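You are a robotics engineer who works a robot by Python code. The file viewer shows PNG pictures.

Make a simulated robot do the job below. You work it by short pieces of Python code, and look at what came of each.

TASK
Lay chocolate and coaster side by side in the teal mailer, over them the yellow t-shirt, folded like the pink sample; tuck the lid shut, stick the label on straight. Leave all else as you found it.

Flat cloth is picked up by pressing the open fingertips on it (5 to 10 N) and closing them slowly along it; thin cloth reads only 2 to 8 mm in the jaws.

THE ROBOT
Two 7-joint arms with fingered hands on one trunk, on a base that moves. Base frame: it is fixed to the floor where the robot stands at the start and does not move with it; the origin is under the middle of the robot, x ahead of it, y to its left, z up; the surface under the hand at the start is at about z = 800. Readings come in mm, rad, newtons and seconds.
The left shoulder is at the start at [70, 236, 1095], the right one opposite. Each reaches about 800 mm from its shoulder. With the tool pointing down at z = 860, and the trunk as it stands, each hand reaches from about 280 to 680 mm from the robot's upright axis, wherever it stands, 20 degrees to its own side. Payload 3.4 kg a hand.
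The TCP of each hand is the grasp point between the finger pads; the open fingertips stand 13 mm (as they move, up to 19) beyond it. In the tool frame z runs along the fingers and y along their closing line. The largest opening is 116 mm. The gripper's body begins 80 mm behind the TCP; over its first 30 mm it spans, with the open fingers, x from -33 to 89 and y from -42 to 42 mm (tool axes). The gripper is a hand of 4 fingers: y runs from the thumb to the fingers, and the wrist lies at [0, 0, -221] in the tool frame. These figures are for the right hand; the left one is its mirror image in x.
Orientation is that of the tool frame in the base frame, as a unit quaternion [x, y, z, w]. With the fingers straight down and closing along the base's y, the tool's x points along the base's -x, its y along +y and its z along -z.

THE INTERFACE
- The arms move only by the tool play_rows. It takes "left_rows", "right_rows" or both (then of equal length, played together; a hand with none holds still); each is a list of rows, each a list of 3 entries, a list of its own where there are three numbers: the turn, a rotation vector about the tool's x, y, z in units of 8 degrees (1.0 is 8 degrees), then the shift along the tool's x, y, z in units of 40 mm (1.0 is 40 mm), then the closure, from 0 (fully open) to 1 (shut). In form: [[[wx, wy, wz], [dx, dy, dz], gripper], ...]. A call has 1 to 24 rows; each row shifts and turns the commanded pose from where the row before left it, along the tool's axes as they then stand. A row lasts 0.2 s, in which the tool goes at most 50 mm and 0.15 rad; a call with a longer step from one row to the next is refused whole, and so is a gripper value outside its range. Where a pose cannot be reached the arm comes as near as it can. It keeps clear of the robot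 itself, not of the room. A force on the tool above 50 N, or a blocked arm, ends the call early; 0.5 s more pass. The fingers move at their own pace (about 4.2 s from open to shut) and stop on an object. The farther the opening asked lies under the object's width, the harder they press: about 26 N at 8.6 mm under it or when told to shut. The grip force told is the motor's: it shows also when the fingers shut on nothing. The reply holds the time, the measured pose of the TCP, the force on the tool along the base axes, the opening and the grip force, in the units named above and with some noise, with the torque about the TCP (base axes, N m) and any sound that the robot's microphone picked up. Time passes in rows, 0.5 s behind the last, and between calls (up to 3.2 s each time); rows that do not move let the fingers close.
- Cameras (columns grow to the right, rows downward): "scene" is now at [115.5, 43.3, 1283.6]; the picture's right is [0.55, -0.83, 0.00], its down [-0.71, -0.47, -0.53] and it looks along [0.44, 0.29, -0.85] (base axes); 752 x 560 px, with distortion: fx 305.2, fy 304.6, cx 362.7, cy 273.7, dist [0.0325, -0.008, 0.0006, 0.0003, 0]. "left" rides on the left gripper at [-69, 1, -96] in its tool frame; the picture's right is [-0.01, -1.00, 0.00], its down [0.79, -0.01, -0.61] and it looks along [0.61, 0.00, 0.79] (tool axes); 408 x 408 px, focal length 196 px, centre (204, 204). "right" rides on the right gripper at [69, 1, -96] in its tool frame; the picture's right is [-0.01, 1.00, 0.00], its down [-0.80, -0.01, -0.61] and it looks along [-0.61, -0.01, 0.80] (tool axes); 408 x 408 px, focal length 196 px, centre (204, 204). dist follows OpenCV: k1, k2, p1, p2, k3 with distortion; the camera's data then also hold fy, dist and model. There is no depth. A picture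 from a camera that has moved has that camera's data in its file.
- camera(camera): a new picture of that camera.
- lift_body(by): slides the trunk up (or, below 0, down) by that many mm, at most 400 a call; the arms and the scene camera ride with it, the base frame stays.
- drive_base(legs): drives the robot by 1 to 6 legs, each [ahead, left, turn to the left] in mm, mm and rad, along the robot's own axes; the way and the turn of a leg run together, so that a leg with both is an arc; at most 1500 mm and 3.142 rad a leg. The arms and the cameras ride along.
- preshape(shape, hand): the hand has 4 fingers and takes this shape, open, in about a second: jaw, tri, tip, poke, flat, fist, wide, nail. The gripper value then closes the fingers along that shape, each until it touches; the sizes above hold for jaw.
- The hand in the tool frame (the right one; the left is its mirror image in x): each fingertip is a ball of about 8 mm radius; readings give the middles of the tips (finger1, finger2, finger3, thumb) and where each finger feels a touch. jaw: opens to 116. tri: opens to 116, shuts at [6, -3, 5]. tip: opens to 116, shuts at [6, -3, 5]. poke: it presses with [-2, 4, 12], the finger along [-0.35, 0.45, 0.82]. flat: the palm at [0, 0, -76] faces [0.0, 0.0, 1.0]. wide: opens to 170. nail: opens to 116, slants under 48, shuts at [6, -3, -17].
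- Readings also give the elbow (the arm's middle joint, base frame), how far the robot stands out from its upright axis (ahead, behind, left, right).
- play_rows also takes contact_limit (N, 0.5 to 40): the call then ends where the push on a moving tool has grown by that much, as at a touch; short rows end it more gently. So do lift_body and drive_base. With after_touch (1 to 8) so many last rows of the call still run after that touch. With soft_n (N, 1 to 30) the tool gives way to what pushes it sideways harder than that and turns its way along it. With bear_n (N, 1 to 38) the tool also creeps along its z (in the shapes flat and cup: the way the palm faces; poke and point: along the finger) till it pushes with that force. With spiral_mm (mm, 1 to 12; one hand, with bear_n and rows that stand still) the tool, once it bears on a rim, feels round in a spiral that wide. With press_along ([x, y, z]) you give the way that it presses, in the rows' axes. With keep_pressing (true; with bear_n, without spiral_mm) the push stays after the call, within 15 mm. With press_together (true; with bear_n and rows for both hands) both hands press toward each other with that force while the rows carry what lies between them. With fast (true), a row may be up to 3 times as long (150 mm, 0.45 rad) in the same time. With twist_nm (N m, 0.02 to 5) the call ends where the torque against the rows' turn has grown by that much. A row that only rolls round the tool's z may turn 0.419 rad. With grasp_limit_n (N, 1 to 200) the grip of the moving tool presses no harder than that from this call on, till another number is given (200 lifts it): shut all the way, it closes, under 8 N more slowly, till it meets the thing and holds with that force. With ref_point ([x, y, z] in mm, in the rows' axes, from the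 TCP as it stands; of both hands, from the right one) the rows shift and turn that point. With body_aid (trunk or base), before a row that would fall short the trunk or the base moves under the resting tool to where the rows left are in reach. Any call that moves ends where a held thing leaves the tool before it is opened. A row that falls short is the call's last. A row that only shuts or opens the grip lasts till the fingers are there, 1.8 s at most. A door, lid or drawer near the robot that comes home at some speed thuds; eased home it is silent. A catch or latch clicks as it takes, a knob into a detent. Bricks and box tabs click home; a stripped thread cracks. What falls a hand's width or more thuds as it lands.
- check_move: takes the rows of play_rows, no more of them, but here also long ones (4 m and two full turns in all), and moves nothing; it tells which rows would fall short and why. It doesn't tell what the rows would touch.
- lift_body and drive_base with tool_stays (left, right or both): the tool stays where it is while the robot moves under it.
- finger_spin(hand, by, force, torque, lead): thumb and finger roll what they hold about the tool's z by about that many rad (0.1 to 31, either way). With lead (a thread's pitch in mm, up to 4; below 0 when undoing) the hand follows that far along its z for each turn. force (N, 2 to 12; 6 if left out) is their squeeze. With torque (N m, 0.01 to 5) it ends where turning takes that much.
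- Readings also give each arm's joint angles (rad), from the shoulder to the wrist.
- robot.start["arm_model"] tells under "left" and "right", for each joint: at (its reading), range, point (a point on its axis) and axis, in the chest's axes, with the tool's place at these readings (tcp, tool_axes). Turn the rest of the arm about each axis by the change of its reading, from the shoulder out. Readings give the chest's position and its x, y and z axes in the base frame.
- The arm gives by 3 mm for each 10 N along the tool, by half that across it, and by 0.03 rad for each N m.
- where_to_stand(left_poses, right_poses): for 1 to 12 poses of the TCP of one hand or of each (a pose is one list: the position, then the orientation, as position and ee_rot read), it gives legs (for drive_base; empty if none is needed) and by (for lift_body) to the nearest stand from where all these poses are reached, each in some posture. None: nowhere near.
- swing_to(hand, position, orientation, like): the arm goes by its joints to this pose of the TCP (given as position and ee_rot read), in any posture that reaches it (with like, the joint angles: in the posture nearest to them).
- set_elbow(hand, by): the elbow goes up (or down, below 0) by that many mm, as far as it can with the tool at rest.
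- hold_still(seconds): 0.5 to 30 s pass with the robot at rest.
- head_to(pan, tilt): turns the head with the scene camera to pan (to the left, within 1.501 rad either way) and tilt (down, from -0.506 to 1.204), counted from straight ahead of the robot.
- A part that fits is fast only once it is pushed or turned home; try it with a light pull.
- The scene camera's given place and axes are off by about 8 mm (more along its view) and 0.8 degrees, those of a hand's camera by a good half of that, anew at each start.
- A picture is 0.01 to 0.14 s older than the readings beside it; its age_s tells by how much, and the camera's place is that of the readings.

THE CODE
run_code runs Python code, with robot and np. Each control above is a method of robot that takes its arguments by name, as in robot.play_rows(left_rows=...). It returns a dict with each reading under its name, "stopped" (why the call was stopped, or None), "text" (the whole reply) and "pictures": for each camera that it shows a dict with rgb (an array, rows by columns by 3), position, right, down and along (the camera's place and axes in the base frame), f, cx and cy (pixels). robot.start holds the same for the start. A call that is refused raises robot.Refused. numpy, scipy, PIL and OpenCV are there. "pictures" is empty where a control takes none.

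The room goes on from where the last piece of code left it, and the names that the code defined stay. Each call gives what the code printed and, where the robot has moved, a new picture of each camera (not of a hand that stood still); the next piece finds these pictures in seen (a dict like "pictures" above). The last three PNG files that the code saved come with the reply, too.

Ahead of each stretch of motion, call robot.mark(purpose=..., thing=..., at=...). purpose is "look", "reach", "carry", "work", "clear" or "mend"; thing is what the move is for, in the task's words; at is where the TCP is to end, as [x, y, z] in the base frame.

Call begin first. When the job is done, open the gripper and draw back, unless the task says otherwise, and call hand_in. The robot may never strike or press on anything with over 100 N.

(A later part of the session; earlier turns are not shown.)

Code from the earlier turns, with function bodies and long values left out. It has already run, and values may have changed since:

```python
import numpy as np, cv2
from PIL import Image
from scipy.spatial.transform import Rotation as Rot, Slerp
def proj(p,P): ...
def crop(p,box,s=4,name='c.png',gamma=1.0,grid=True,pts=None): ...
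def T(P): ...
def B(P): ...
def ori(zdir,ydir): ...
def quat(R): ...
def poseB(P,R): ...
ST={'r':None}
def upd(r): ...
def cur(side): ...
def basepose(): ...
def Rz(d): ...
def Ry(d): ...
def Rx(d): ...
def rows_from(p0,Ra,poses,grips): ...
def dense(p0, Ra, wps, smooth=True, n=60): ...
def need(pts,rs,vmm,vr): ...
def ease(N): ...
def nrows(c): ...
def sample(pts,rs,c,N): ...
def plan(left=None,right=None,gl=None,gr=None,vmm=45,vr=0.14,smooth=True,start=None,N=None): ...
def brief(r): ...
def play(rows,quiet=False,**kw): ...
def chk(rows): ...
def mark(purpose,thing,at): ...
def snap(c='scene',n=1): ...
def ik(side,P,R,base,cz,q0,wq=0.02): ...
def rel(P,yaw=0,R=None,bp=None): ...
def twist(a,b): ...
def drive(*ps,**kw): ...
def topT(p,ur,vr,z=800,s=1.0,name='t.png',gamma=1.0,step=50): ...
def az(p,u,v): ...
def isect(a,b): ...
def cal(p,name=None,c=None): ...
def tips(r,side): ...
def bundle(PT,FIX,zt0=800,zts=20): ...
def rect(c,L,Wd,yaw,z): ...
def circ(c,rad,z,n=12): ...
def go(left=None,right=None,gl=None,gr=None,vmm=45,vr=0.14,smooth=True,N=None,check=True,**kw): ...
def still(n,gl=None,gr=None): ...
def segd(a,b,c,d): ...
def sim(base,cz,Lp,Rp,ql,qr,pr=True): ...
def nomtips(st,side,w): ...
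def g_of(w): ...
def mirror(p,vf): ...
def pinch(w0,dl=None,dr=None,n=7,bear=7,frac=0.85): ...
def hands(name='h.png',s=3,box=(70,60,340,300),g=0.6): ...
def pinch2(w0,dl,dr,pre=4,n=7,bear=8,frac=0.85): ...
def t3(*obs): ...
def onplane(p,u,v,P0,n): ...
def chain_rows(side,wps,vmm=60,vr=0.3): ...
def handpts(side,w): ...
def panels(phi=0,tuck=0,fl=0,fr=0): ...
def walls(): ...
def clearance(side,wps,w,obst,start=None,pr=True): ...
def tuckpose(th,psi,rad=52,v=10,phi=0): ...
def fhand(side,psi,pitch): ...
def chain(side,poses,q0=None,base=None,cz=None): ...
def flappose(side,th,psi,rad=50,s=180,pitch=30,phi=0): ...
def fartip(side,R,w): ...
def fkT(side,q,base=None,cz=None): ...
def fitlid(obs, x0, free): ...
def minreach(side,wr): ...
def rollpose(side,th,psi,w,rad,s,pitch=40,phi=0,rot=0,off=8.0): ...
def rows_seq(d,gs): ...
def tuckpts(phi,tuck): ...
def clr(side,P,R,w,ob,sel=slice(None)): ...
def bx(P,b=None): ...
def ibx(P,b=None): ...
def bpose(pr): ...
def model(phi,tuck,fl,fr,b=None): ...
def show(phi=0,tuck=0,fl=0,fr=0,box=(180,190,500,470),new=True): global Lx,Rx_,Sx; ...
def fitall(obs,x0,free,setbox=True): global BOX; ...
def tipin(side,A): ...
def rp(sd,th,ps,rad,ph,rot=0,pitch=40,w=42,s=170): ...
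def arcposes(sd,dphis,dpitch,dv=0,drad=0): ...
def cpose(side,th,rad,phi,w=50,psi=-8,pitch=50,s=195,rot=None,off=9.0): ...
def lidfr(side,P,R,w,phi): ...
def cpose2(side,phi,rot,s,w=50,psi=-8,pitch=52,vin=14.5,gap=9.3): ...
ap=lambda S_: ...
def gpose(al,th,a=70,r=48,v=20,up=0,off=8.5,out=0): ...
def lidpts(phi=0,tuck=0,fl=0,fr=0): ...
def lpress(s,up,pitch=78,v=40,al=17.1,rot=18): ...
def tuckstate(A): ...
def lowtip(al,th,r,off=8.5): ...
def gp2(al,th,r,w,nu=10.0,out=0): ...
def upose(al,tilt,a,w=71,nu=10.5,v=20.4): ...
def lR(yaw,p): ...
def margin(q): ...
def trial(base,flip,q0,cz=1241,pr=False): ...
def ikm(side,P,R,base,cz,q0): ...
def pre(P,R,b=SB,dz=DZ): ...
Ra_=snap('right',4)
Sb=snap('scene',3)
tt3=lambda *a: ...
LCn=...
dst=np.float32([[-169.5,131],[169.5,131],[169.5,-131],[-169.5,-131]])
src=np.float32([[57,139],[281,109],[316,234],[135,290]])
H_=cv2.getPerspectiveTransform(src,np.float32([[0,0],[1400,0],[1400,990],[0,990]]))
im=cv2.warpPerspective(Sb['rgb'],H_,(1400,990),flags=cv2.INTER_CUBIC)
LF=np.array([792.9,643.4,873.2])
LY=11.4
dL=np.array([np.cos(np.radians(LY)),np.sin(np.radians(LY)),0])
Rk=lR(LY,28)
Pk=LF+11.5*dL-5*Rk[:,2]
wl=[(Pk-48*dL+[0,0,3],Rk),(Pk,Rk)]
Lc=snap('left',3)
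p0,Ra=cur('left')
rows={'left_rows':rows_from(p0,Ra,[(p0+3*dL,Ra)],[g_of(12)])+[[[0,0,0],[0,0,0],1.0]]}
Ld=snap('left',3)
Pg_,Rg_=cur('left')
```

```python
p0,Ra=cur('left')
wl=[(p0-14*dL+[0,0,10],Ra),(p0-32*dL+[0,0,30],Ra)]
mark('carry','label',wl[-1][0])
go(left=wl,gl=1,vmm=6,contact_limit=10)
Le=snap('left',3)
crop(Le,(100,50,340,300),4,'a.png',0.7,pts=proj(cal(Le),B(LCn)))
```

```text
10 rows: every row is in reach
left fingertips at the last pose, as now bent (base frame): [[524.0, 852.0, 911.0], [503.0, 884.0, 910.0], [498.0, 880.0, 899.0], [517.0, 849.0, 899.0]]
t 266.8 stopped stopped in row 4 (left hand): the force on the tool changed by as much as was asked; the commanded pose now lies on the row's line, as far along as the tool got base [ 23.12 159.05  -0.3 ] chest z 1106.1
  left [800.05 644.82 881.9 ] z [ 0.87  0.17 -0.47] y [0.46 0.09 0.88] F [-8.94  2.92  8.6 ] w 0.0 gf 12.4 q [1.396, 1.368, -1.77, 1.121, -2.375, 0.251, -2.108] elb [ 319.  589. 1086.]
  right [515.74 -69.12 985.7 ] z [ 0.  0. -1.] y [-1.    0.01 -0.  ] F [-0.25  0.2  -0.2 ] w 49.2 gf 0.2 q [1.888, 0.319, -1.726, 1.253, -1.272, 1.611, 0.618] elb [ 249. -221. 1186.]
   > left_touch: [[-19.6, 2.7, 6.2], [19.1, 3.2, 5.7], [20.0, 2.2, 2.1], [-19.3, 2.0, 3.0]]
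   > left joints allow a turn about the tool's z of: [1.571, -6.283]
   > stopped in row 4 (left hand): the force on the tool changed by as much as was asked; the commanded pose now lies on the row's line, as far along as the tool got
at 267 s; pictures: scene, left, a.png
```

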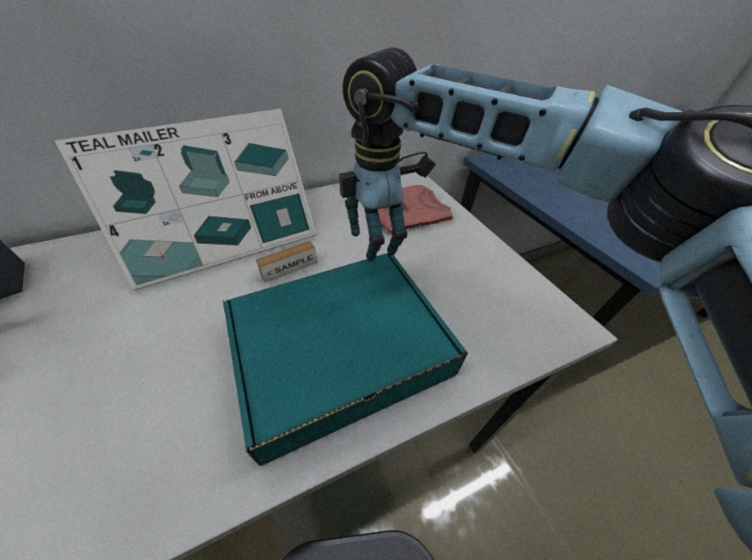

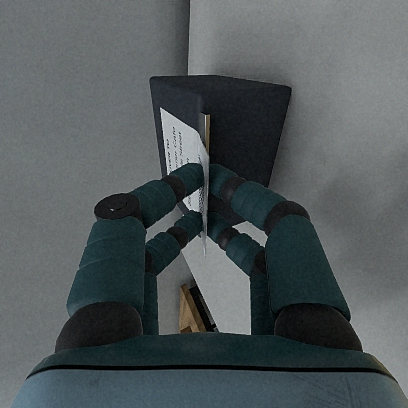

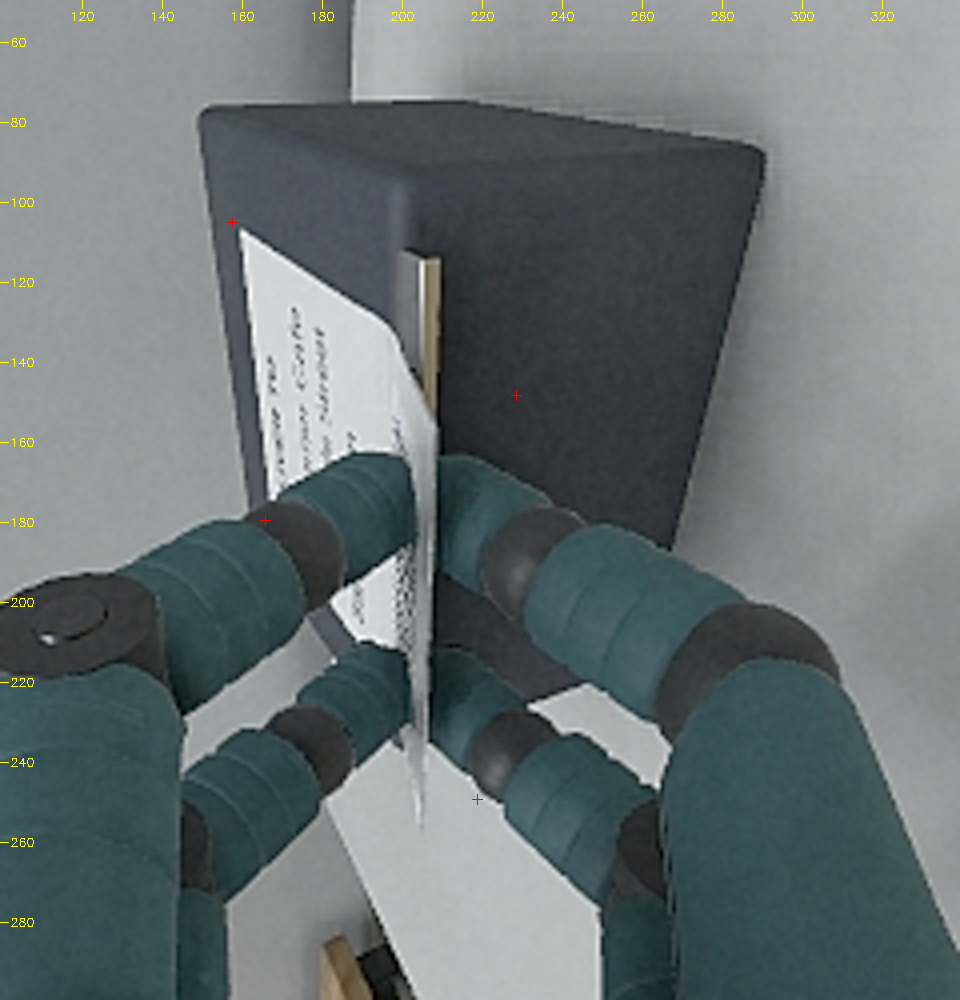

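```python
def peelpose(x,z,p):
    R=lR(LY,p); return LF+x*dL+[0,0,z]-4.5*R[:,2],R
wl=[peelpose(13.5,13,33),peelpose(19,21,38),peelpose(28,40,44)]
mark('carry','label',wl[-1][0])
go(left=wl,gl=1,vmm=6,contact_limit=14)
Le=snap('left',3)
crop(Le,(100,50,340,300),4,'a.png',0.7,pts=proj(cal(Le),B(LCn)))
```

```text
9 rows: every row is in reach
left fingertips at the last pose, as now bent (base frame): [[566.0, 877.0, 916.0], [546.0, 909.0, 917.0], [539.0, 905.0, 909.0], [559.0, 874.0, 909.0]]
t 269.2 stopped None base [ 23.25 159.11  -0.3 ] chest z 1106.0
  left [819.33 649.   913.7 ] z [ 0.7   0.14 -0.7 ] y [0.68 0.14 0.72] F [-3.55  3.41  2.7 ] w 0.0 gf 11.7 q [1.581, 1.168, -1.759, 0.75, -1.531, 0.649, -3.011] elb [ 363.  552. 1102.]
  right [516.77 -68.64 985.4 ] z [ 0. -0. -1.] y [-1.    0.01 -0.  ] F [ 0.15 -0.16  0.  ] w 49.2 gf 0.0 q [1.89, 0.323, -1.726, 1.258, -1.272, 1.611, 0.62] elb [ 249. -221. 1186.]
   > left_touch: [[-18.8, 2.1, 4.6], [18.8, 2.1, 4.3], [18.9, 1.3, 4.1], [-18.0, 2.4, 4.6]]
   > left joints allow a turn about the tool's z of: [0.0, -5.934]
at 269 s; pictures: scene, left, a.png
```

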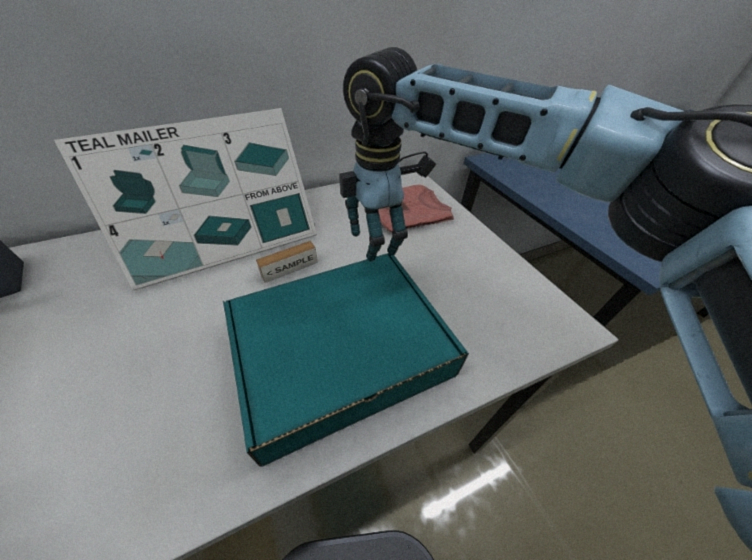

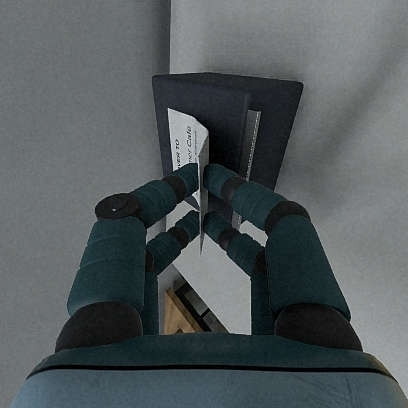

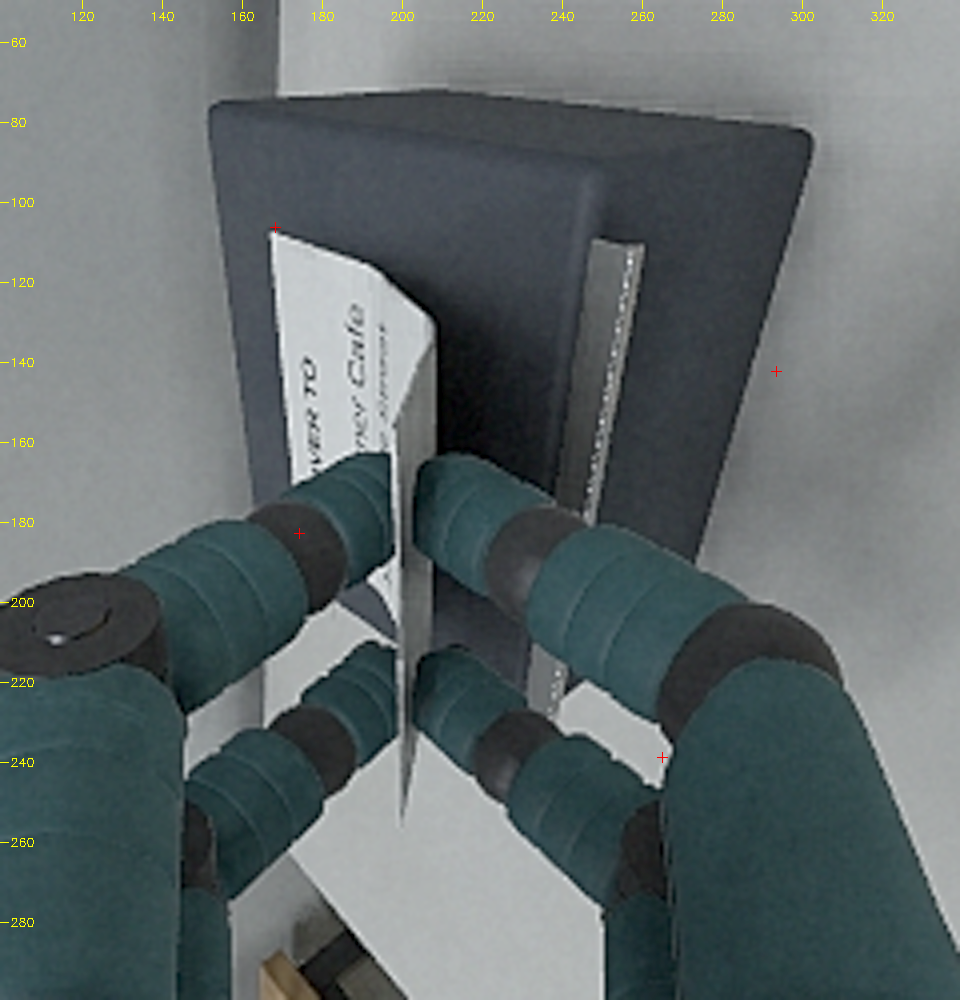

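```python
wl=[peelpose(37,60,44),peelpose(44,80,44),peelpose(44,100,43)]
mark('carry','label',wl[-1][0])
go(left=wl,gl=1,vmm=8,contact_limit=14)
Le=snap('left',3)
crop(Le,(100,50,340,300),4,'a.png',0.7,pts=proj(cal(Le),B(LCn)))
```

```text
10 rows: left hand would fall short: row 3, 6 (row 3: joint 7 at its end (1 is at the shoulder); short by 8.0 mm and 0.0 rad; another posture of the arm reaches the last pose; with body_aid the robot looks for a place from which the rows are in reach)
left fingertips at the last pose, as now bent (base frame): [[578.0, 884.0, 979.0], [557.0, 916.0, 979.0], [550.0, 911.0, 972.0], [571.0, 880.0, 972.0]]
Traceback (most recent call last):
  File "code138", line 3, in <module>
    go(left=wl,gl=1,vmm=8,contact_limit=14)
    ~~^^^^^^^^^^^^^^^^^^^^^^^^^^^^^^^^^^^^^
  File "code22", line 7, in go
    if 'every row is in reach' not in c['text']: raise RuntimeError('not in reach')
                                                 ^^^^^^^^^^^^^^^^^^^^^^^^^^^^^^^^^^
RuntimeError: not in reach
at 269 s; pictures: scene
```

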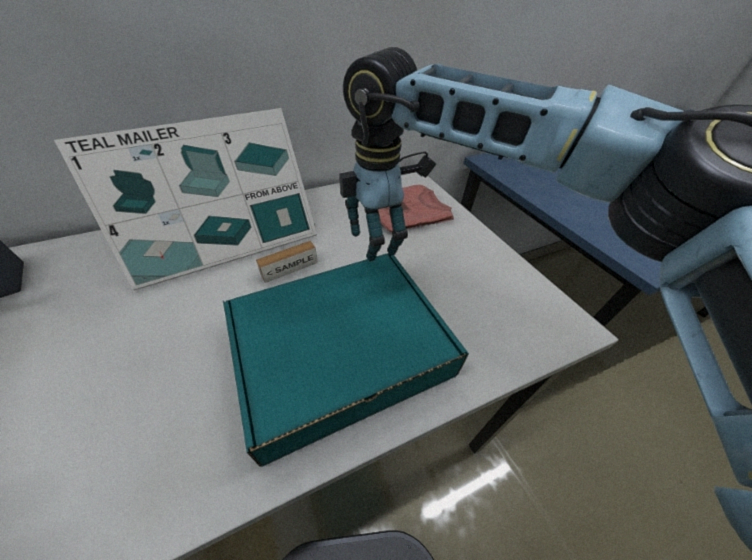

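```python
for wps in ([(35,58,38),(40,78,32),(38,98,28)],[(35,58,40),(40,78,36),(36,98,34)],[(34,58,34),(38,78,26),(34,98,24)]):
    wl=[peelpose(*w) for w in wps]; chain('left',wl); rows=plan(left=wl,gl=1,vmm=8); c=chk(rows)
```

```text
left [824. 650. 934.] [ 1.58  1.17 -1.76  0.76 -1.56  0.55 -2.98] 0.0 0.0 elb [ 356.  553. 1103.]
left [828. 651. 954.] [ 1.6   1.22 -1.77  0.86 -1.69  0.45 -2.85] 0.0 0.0 elb [ 346.  563. 1105.]
left [826. 650. 973.] [ 1.63  1.28 -1.77  0.95 -1.85  0.41 -2.71] 0.0 0.0 elb [ 334.  574. 1107.]
10 rows: every row is in reach
left fingertips at the last pose, as now bent (base frame): [[572.0, 880.0, 979.0], [551.0, 912.0, 978.0], [545.0, 909.0, 969.0], [566.0, 877.0, 969.0]]
left [824. 650. 934.] [ 1.58  1.15 -1.75  0.74 -1.57  0.59 -2.98] 1.5 0.6 elb [ 359.  549. 1104.]
left [829. 651. 954.] [ 1.6   1.17 -1.74  0.77 -1.6   0.55 -2.97] 0.0 0.0 elb [ 355.  554. 1107.]
left [825. 650. 974.] [ 1.65  1.23 -1.75  0.86 -1.69  0.55 -2.89] 0.0 0.0 elb [ 344.  564. 1112.]
10 rows: every row is in reach
left fingertips at the last pose, as now bent (base frame): [[570.0, 879.0, 978.0], [549.0, 911.0, 978.0], [543.0, 907.0, 969.0], [564.0, 876.0, 969.0]]
left [823. 649. 934.] [ 1.57  1.22 -1.78  0.86 -1.68  0.45 -2.85] 0.0 0.0 elb [ 345.  564. 1101.]
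left [826. 650. 953.] [ 1.55  1.29 -1.77  0.97 -1.96  0.32 -2.58] 0.0 0.0 elb [ 333.  575. 1100.]
left [822. 649. 973.] [ 1.58  1.33 -1.74  1.04 -2.07  0.34 -2.5 ] 0.0 0.0 elb [ 323.  582. 1103.]
10 rows: every row is in reach
left fingertips at the last pose, as now bent (base frame): [[568.0, 878.0, 979.0], [547.0, 909.0, 978.0], [542.0, 907.0, 969.0], [563.0, 875.0, 969.0]]
at 269 s; pictures: scene
```

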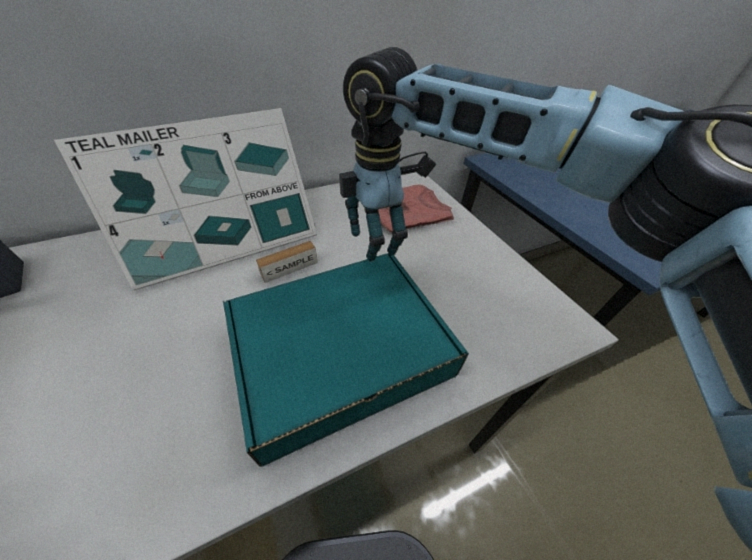

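```python
wl=[peelpose(*w) for w in [(35,58,38),(41,78,34),(40,102,32)]]
mark('carry','label',wl[-1][0])
go(left=wl,gl=1,vmm=8,contact_limit=14)
Le=snap('left',3)
crop(Le,(100,50,380,300),4,'a.png',0.7)
```

```text
10 rows: every row is in reach
left fingertips at the last pose, as now bent (base frame): [[574.0, 881.0, 982.0], [553.0, 913.0, 982.0], [547.0, 910.0, 973.0], [568.0, 878.0, 973.0]]
t 272.5 stopped None base [ 23.25 159.11  -0.3 ] chest z 1106.0
  left [828.35 650.09 977.6 ] z [ 0.83  0.17 -0.53] y [0.52 0.1  0.85] F [-4.85  4.52  3.5 ] w 0.0 gf 12.4 q [1.679, 1.288, -1.759, 0.963, -1.801, 0.532, -2.786] elb [ 338.  575. 1112.]
  right [516.73 -68.74 985.4 ] z [ 0. -0. -1.] y [-1.    0.01 -0.  ] F [ 0.21 -0.29  0.1 ] w 49.2 gf 0.0 q [1.89, 0.323, -1.726, 1.257, -1.272, 1.611, 0.62] elb [ 249. -221. 1186.]
   > left_touch: [[-19.0, 2.2, 4.3], [18.8, 2.1, 3.9], [18.8, 1.3, 3.6], [-17.9, 2.1, 4.4]]
   > left joints allow a turn about the tool's z of: [0.175, -5.76]
at 272 s; pictures: scene, left, a.png
```

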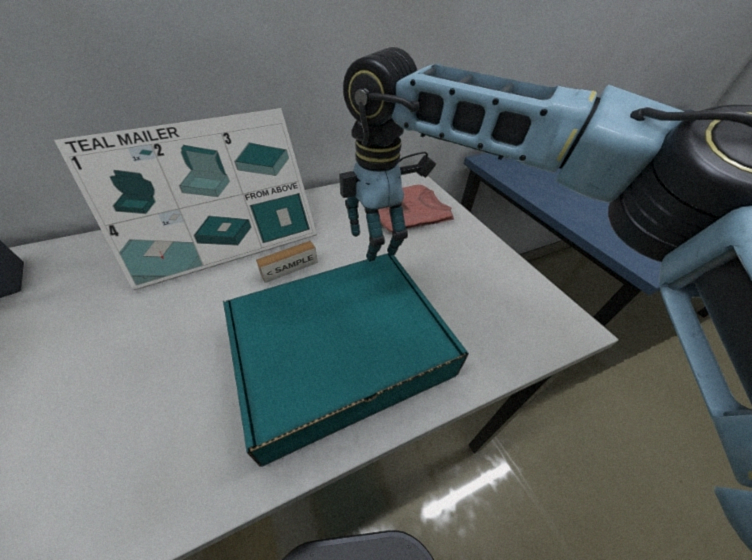

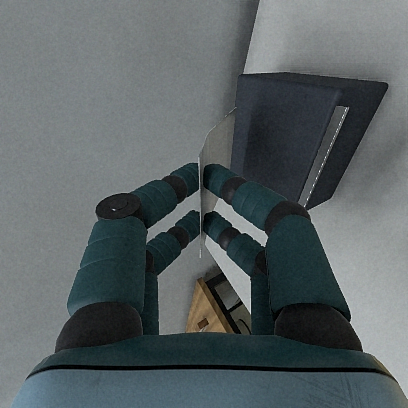

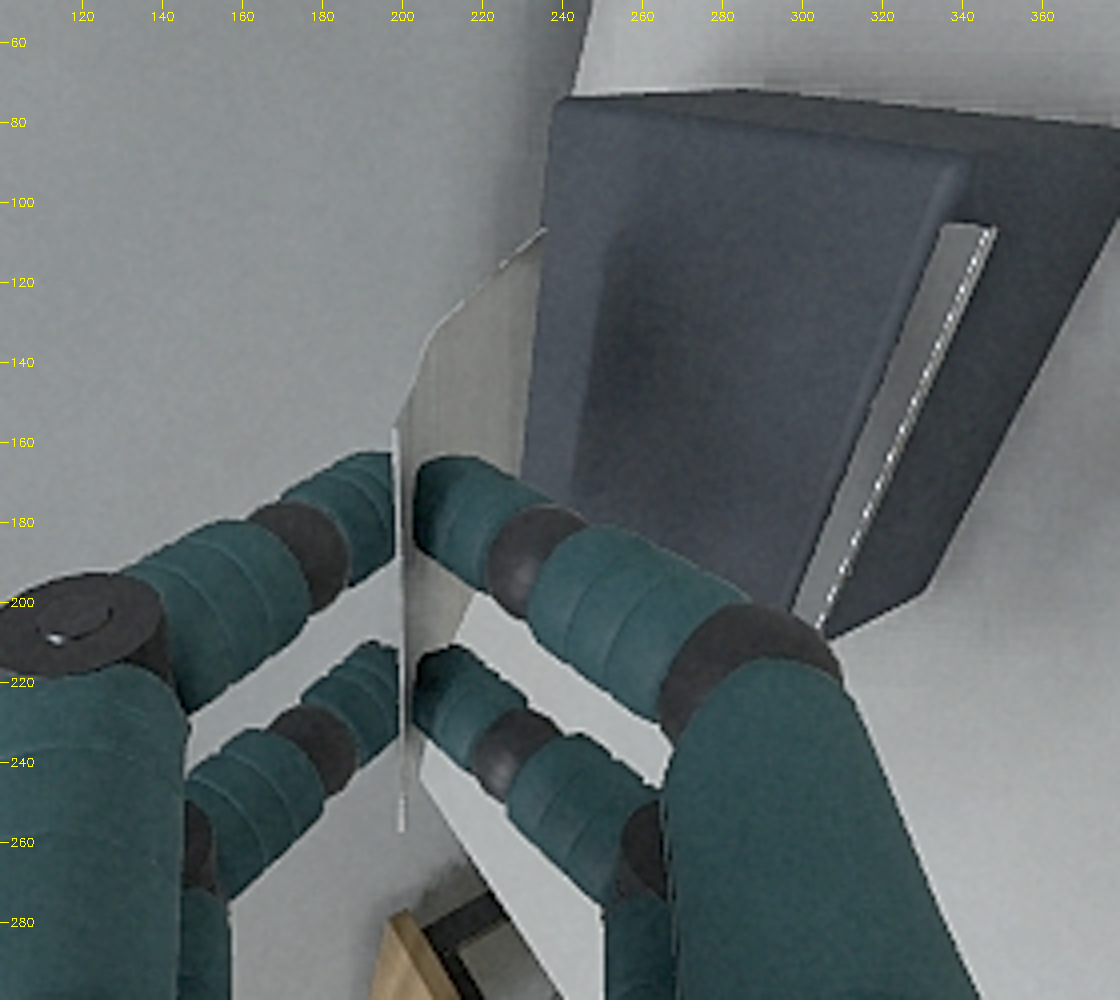

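```python
def toolpt(p,u,v,side,x):
    c=cal(p); r_=p['state']; Rt=Rot.from_quat(r_[side+'_ee_rot']).as_matrix(); P0=np.array(r_[side+'_position'])
    d=c['right']*(u-c['cx'])/c['f']+c['down']*(v-c['cy'])/c['f']+c['along']; o=Rt.T@(c['position']-P0); d=Rt.T@d
    return o+d*(x-o[0])/d[0]
E=np.array([toolpt(Le,u,v,'left',-38) for u,v in ((198.3,156.7),(207.5,134),(225,116),(236,106.8))]); print(E,np.linalg.norm(np.diff(E,axis=0),axis=1).sum())
print(toolpt(Le,200,257.5,'left',38))
print('orig',(LCn-Pg_)@Rg_)
Sc=snap('scene',4); Rc_=snap('right',4)
a=topT(cal(Sc),(290,610),(-170,220),880,2.5,'a.png',0.55,50); b=topT(cal(Ra_),(290,610),(-170,220),880,2.5,'b.png',0.55,50); c=topT(cal(Rc_),(290,610),(-170,220),880,2.5,'c.png',0.55,50)
print(bx([[321,200,880],[321,-139,880],[583,-139,880],[583,200,880]]))
```

```text
[[-38.     3.7  -12.32]
 [-38.    -0.72  20.72]
 [-38.   -14.58  65.5 ]
 [-38.   -27.49 101.18]] 118.1570117733254
[ 38.     2.63 -10.32]
orig [[ 37.95  -7.88  -8.61]
 [-38.19  -8.15  -7.52]
 [ 38.54  47.86  91.87]
 [-38.78  47.41  92.95]]
[[ 313.29  193.12  880.  ]
 [ 316.59 -145.86  880.  ]
 [ 578.58 -143.31  880.  ]
 [ 575.28  195.67  880.  ]]
at 272 s; pictures: a.png, b.png, c.png
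```

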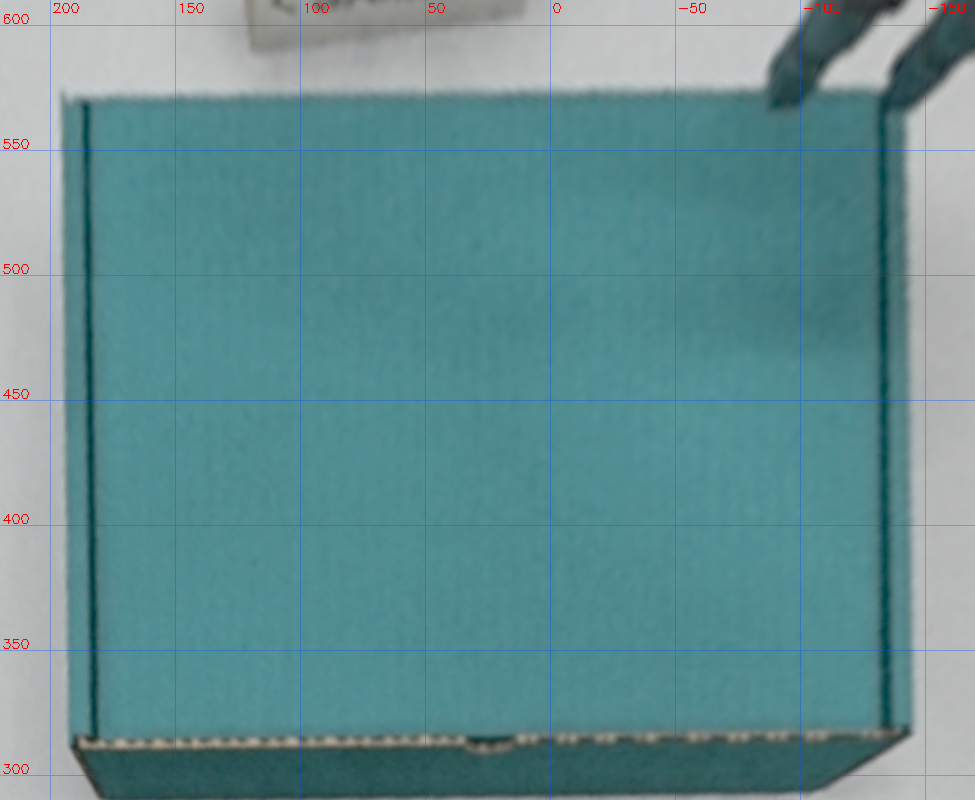

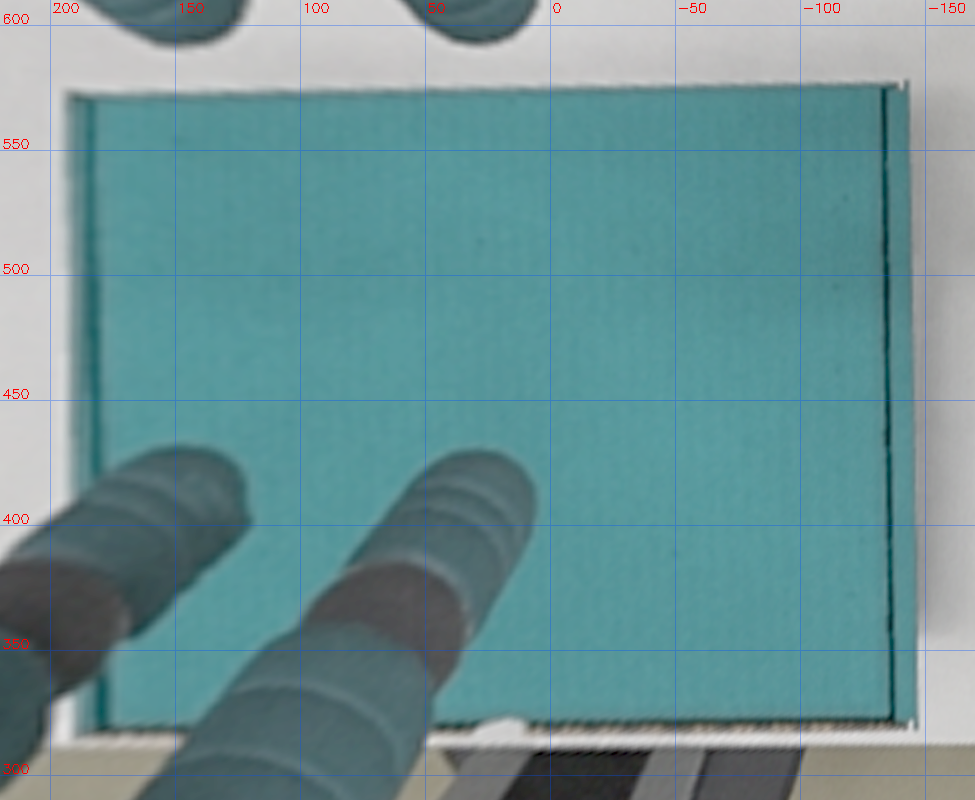

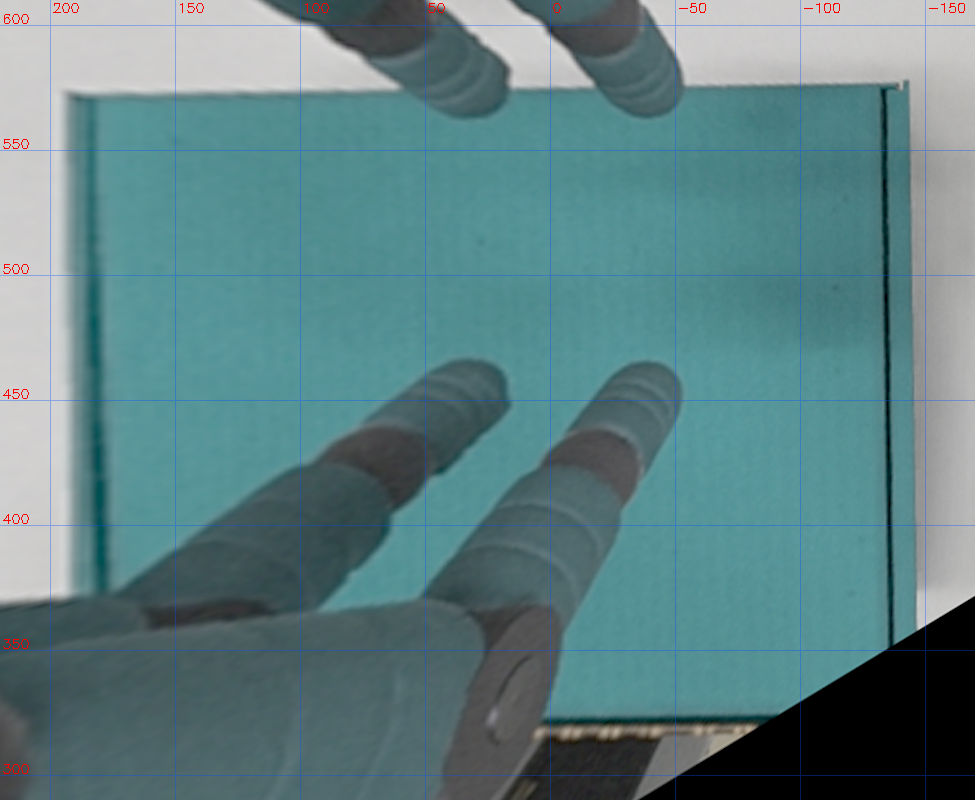

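```python
BY=0.7; dB=np.array([np.cos(np.radians(BY)),np.sin(np.radians(BY)),0]); LT=np.array([445.3,3.5,880.]); FAR=LT+57.5*dB
def laypose(short,z,p,yaw=None,far=None):
    R=lR(BY if yaw is None else yaw,p); return (FAR if far is None else far)-(99.5-short)*dB+[0,0,z]-4.3*R[:,2],R
Rh=lR(BY,32); Ph=FAR-69.4*dB+[0,0,75.8+20]
p0,Ra=cur('left')
wl=[(np.array([715,600,1000.]),lR(6,32)),(np.array([600,400,1015.]),lR(-8,34)),(np.array([500,170,1010.]),lR(-8,34)),(Ph+[0,20,14],lR(-1,32)),(Ph,Rh)]
lay=[laypose(33.7,73.5,32),laypose(21,58,35),laypose(11.5,40,39),laypose(5.5,25,42),laypose(4,18,44)]
chain('left',wl+lay)
rows=plan(left=wl,gl=1,vmm=40); c=chk(rows)
rows2=plan(left=wl+lay+[(lay[-1][0]+[-35,0,6],lay[-1][1])],gl=1,vmm=48); c=chk(rows2)
```

```text
left [ 715.  600. 1000.] [ 1.73  1.72 -1.68  1.67 -2.07  0.7  -2.57] 0.0 0.0 elb [ 228.  628. 1102.]
left [ 600.  400. 1015.] [ 1.77  1.83 -1.63  2.38 -2.21  0.99 -2.25] 0.0 0.0 elb [ 200.  634. 1097.]
left [ 500.  170. 1010.] [ 1.93  0.85 -1.77  2.49 -2.3   1.66 -1.34] 3.5 0.9 elb [ 395.  484. 1173.]
left [433.  23. 990.] [ 1.81  0.08 -1.71  2.06 -2.23  1.98 -0.99] 0.0 0.0 elb [ 411.  276. 1168.]
left [433.   3. 976.] [ 1.78 -0.01 -1.74  1.95 -2.24  1.97 -0.98] 0.0 0.0 elb [ 404.  253. 1159.]
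left [433.   3. 956.] [ 1.75 -0.02 -1.78  1.94 -2.27  1.96 -0.95] 0.0 0.0 elb [ 404.  250. 1149.]
left [421.   3. 940.] [ 1.71 -0.03 -1.77  1.95 -2.25  1.95 -0.93] 0.0 0.0 elb [ 405.  247. 1140.]
left [411.   3. 923.] [ 1.67 -0.03 -1.77  1.94 -2.23  1.93 -0.92] 0.0 0.0 elb [ 406.  247. 1129.]
left [406.   3. 908.] [ 1.64 -0.02 -1.77  1.94 -2.22  1.9  -0.91] 0.0 0.0 elb [ 407.  248. 1121.]
left [404.   3. 901.] [ 1.63 -0.01 -1.77  1.93 -2.21  1.88 -0.92] 0.0 0.0 elb [ 408.  251. 1117.]
22 rows: left hand would fall short: row 12, 13, 14, 15, 16, 17, 18, 19, 20, 21 (row 12: joint 4 at its end (1 is at the shoulder); short by 30.0 mm and 0.0 rad; another posture of the arm reaches the last pose; with body_aid the robot looks for a place from which the rows are in reach)
left fingertips at the last pose, as now bent (base frame): [[416.0, 136.0, 978.0], [402.0, 171.0, 979.0], [397.0, 169.0, 970.0], [410.0, 134.0, 970.0]]
21 rows: left hand would fall short: row 10, 11, 12, 13, 14, 15, 16, 17, 18, 19, 20, 21 (row 10: joint 4 at its end (1 is at the shoulder); short by 32.0 mm and 0.0 rad; another posture of the arm reaches the last pose; with body_aid the robot looks for a place from which the rows are in reach)
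left fingertips at the last pose, as now bent (base frame): [[357.0, 115.0, 908.0], [343.0, 150.0, 908.0], [336.0, 147.0, 900.0], [349.0, 112.0, 900.0]]
at 272 s; pictures: scene
```

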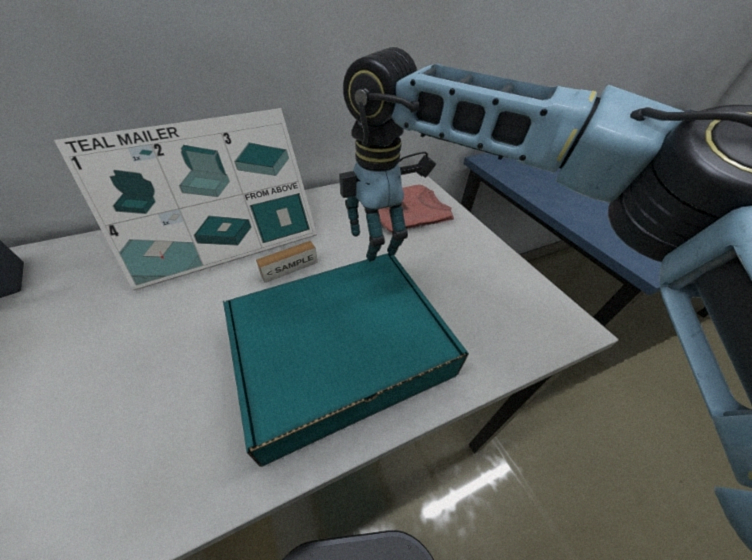

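```python
def hover(p,gap,far=None,yaw=None):
    R=lR(BY if yaw is None else yaw,p); dy=27.5*np.cos(np.radians(p+14))/np.cos(np.radians(46))
    return (FAR if far is None else far)+[0,0,gap]-R@np.array([0,-dy,99.5]),R
for p in (36,40):
    Ph,Rh=hover(p,20)
    wl=[(np.array([725,600,1003.]),lR(6,38)),(np.array([630,400,1022.]),lR(-4,52)),(np.array([550,190,1020.]),lR(-6,52)),(Ph+[15,35,18],lR(-1,p+4)),(Ph,Rh)]
    lay=[hover(p,0),laypose(22,58,p+2),laypose(11.5,40,43),laypose(5.5,25,45),laypose(4,18,46)]
    print(minreach('left',wl),Ph); chain('left',wl+lay)
    rows=plan(left=wl,gl=1,vmm=42); c=chk(rows)
    rows2=plan(left=wl+lay+[(lay[-1][0]+[-30,0,6],lR(BY,50))],gl=1,vmm=48); c=chk(rows2)
```

```text
372.0962211473043 [437.26   3.4  979.07]
left [ 725.  600. 1003.] [ 1.76  1.63 -1.65  1.55 -1.94  0.83 -2.69] 0.0 0.0 elb [ 251.  621. 1107.]
left [ 630.  400. 1022.] [ 1.86  1.52 -1.57  2.04 -1.88  1.33 -2.37] 0.0 0.0 elb [ 277.  610. 1119.]
left [ 550.  190. 1020.] [ 1.86  0.95 -1.57  2.2  -1.95  1.57 -1.71] 0.0 0.0 elb [ 386.  506. 1160.]
left [452.  38. 997.] [ 1.83  0.21 -1.65  2.06 -2.12  1.88 -1.1 ] 0.0 0.0 elb [ 419.  312. 1175.]
left [437.   3. 979.] [ 1.8   0.02 -1.71  1.94 -2.17  1.92 -1.01] 0.0 0.0 elb [ 406.  262. 1166.]
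left [437.   3. 959.] [ 1.77  0.01 -1.75  1.93 -2.2   1.91 -0.98] 0.0 0.0 elb [ 407.  259. 1156.]
left [422.   3. 941.] [ 1.73 -0.01 -1.76  1.94 -2.2   1.91 -0.94] 0.0 0.0 elb [ 406.  252. 1146.]
left [412.   3. 923.] [ 1.69 -0.   -1.74  1.94 -2.17  1.88 -0.94] 0.0 0.0 elb [ 408.  254. 1135.]
left [406.   3. 908.] [ 1.66 -0.   -1.76  1.94 -2.16  1.86 -0.92] 0.0 0.0 elb [ 409.  253. 1127.]
left [404.   3. 901.] [ 1.65 -0.   -1.76  1.93 -2.17  1.85 -0.92] 0.0 0.0 elb [ 409.  254. 1123.]
21 rows: every row is in reach
left fingertips at the last pose, as now bent (base frame): [[420.0, 137.0, 981.0], [406.0, 173.0, 982.0], [400.0, 171.0, 973.0], [413.0, 135.0, 973.0]]
21 rows: every row is in reach
left fingertips at the last pose, as now bent (base frame): [[361.0, 117.0, 907.0], [348.0, 152.0, 907.0], [340.0, 149.0, 900.0], [353.0, 113.0, 900.0]]
372.0962211473043 [441.54   3.45 981.78]
left [ 725.  600. 1003.] [ 1.76  1.63 -1.65  1.55 -1.94  0.83 -2.69] 0.0 0.0 elb [ 251.  621. 1107.]
left [ 630.  400. 1022.] [ 1.86  1.52 -1.57  2.04 -1.88  1.33 -2.37] 0.0 0.0 elb [ 277.  610. 1119.]
left [ 550.  190. 1020.] [ 1.86  0.95 -1.57  2.2  -1.95  1.57 -1.71] 0.0 0.0 elb [ 386.  506. 1160.]
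left [ 457.   38. 1000.] [ 1.84  0.24 -1.62  2.03 -2.05  1.84 -1.15] 0.0 0.0 elb [ 419.  320. 1178.]
left [442.   3. 982.] [ 1.82  0.06 -1.68  1.92 -2.11  1.88 -1.05] 0.0 0.0 elb [ 408.  270. 1171.]
left [442.   3. 962.] [ 1.79  0.05 -1.72  1.92 -2.14  1.86 -1.02] 0.0 0.0 elb [ 409.  267. 1162.]
left [422.   3. 941.] [ 1.75  0.02 -1.73  1.93 -2.13  1.87 -0.96] 0.0 0.0 elb [ 408.  259. 1150.]
left [412.   3. 923.] [ 1.71 -0.01 -1.76  1.94 -2.14  1.86 -0.93] 0.0 0.0 elb [ 407.  253. 1141.]
left [406.   3. 908.] [ 1.68 -0.01 -1.77  1.94 -2.14  1.84 -0.91] 0.0 0.0 elb [ 408.  252. 1133.]
left [404.   3. 901.] [ 1.67 -0.01 -1.78  1.93 -2.15  1.83 -0.91] 0.0 0.0 elb [ 408.  253. 1129.]
21 rows: every row is in reach
left fingertips at the last pose, as now bent (base frame): [[424.0, 139.0, 983.0], [410.0, 175.0, 984.0], [403.0, 172.0, 975.0], [417.0, 136.0, 975.0]]
21 rows: every row is in reach
left fingertips at the last pose, as now bent (base frame): [[362.0, 116.0, 907.0], [348.0, 152.0, 907.0], [340.0, 149.0, 900.0], [353.0, 113.0, 900.0]]
at 272 s; pictures: scene
```

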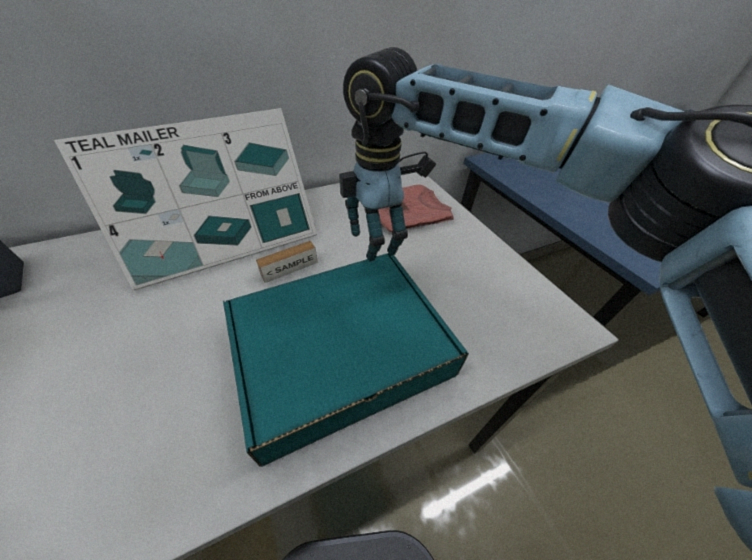

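```python
p=36; Ph,Rh=hover(p,20)
wl=[(np.array([725,600,1003.]),lR(6,38)),(np.array([630,400,1022.]),lR(-4,52)),(np.array([550,190,1020.]),lR(-6,52)),(Ph+[15,35,18],lR(-1,p+4)),(Ph,Rh)]
mark('carry','label',Ph)
go(left=wl,gl=1,vmm=40)
Lf=snap('left',3); Sf=snap('scene',3); Rf=snap('right',3)
TG=np.array([LT+a*dB+b*np.array([-dB[1],dB[0],0]) for a,b in ((-57.5,38),(-57.5,-38),(57.5,38),(57.5,-38))])
crop(Lf,(100,50,380,300),4,'a.png',0.7,pts=proj(cal(Lf),B(TG)))
crop(Rf,(140,130,380,340),5,'b.png',0.7,pts=proj(cal(Rf),B(TG)))
crop(Sf,(250,200,470,400),5,'c.png',0.7,pts=proj(cal(Sf),B(TG)))
```

```text
22 rows: every row is in reach
left fingertips at the last pose, as now bent (base frame): [[420.0, 137.0, 981.0], [406.0, 173.0, 982.0], [400.0, 171.0, 973.0], [413.0, 135.0, 973.0]]
t 277.5 stopped None base [ 23.25 159.11  -0.3 ] chest z 1105.2
  left [432.57   3.92 979.2 ] z [ 0.81  0.01 -0.58] y [0.58 0.01 0.81] F [-4.55  5.05  3.2 ] w 0.0 gf 12.3 q [2.049, -0.045, -1.836, 1.962, -1.953, 1.756, -0.867] elb [ 386.  251. 1224.]
  right [516.13 -70.11 985.3 ] z [ 0.  0. -1.] y [-1.    0.01 -0.  ] F [ 0.09 -0.03  0.  ] w 49.2 gf 0.0 q [1.89, 0.319, -1.726, 1.255, -1.271, 1.613, 0.62] elb [ 249. -221. 1186.]
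   > left_touch: [[-19.4, 1.1, 4.8], [19.2, 1.1, 3.6], [19.2, 1.1, 3.9], [-18.3, 1.0, 5.4]]
   > left joints allow a turn about the tool's z of: [2.094, -4.014]
at 277 s; pictures: scene, left, a.png, b.png, c.png
```

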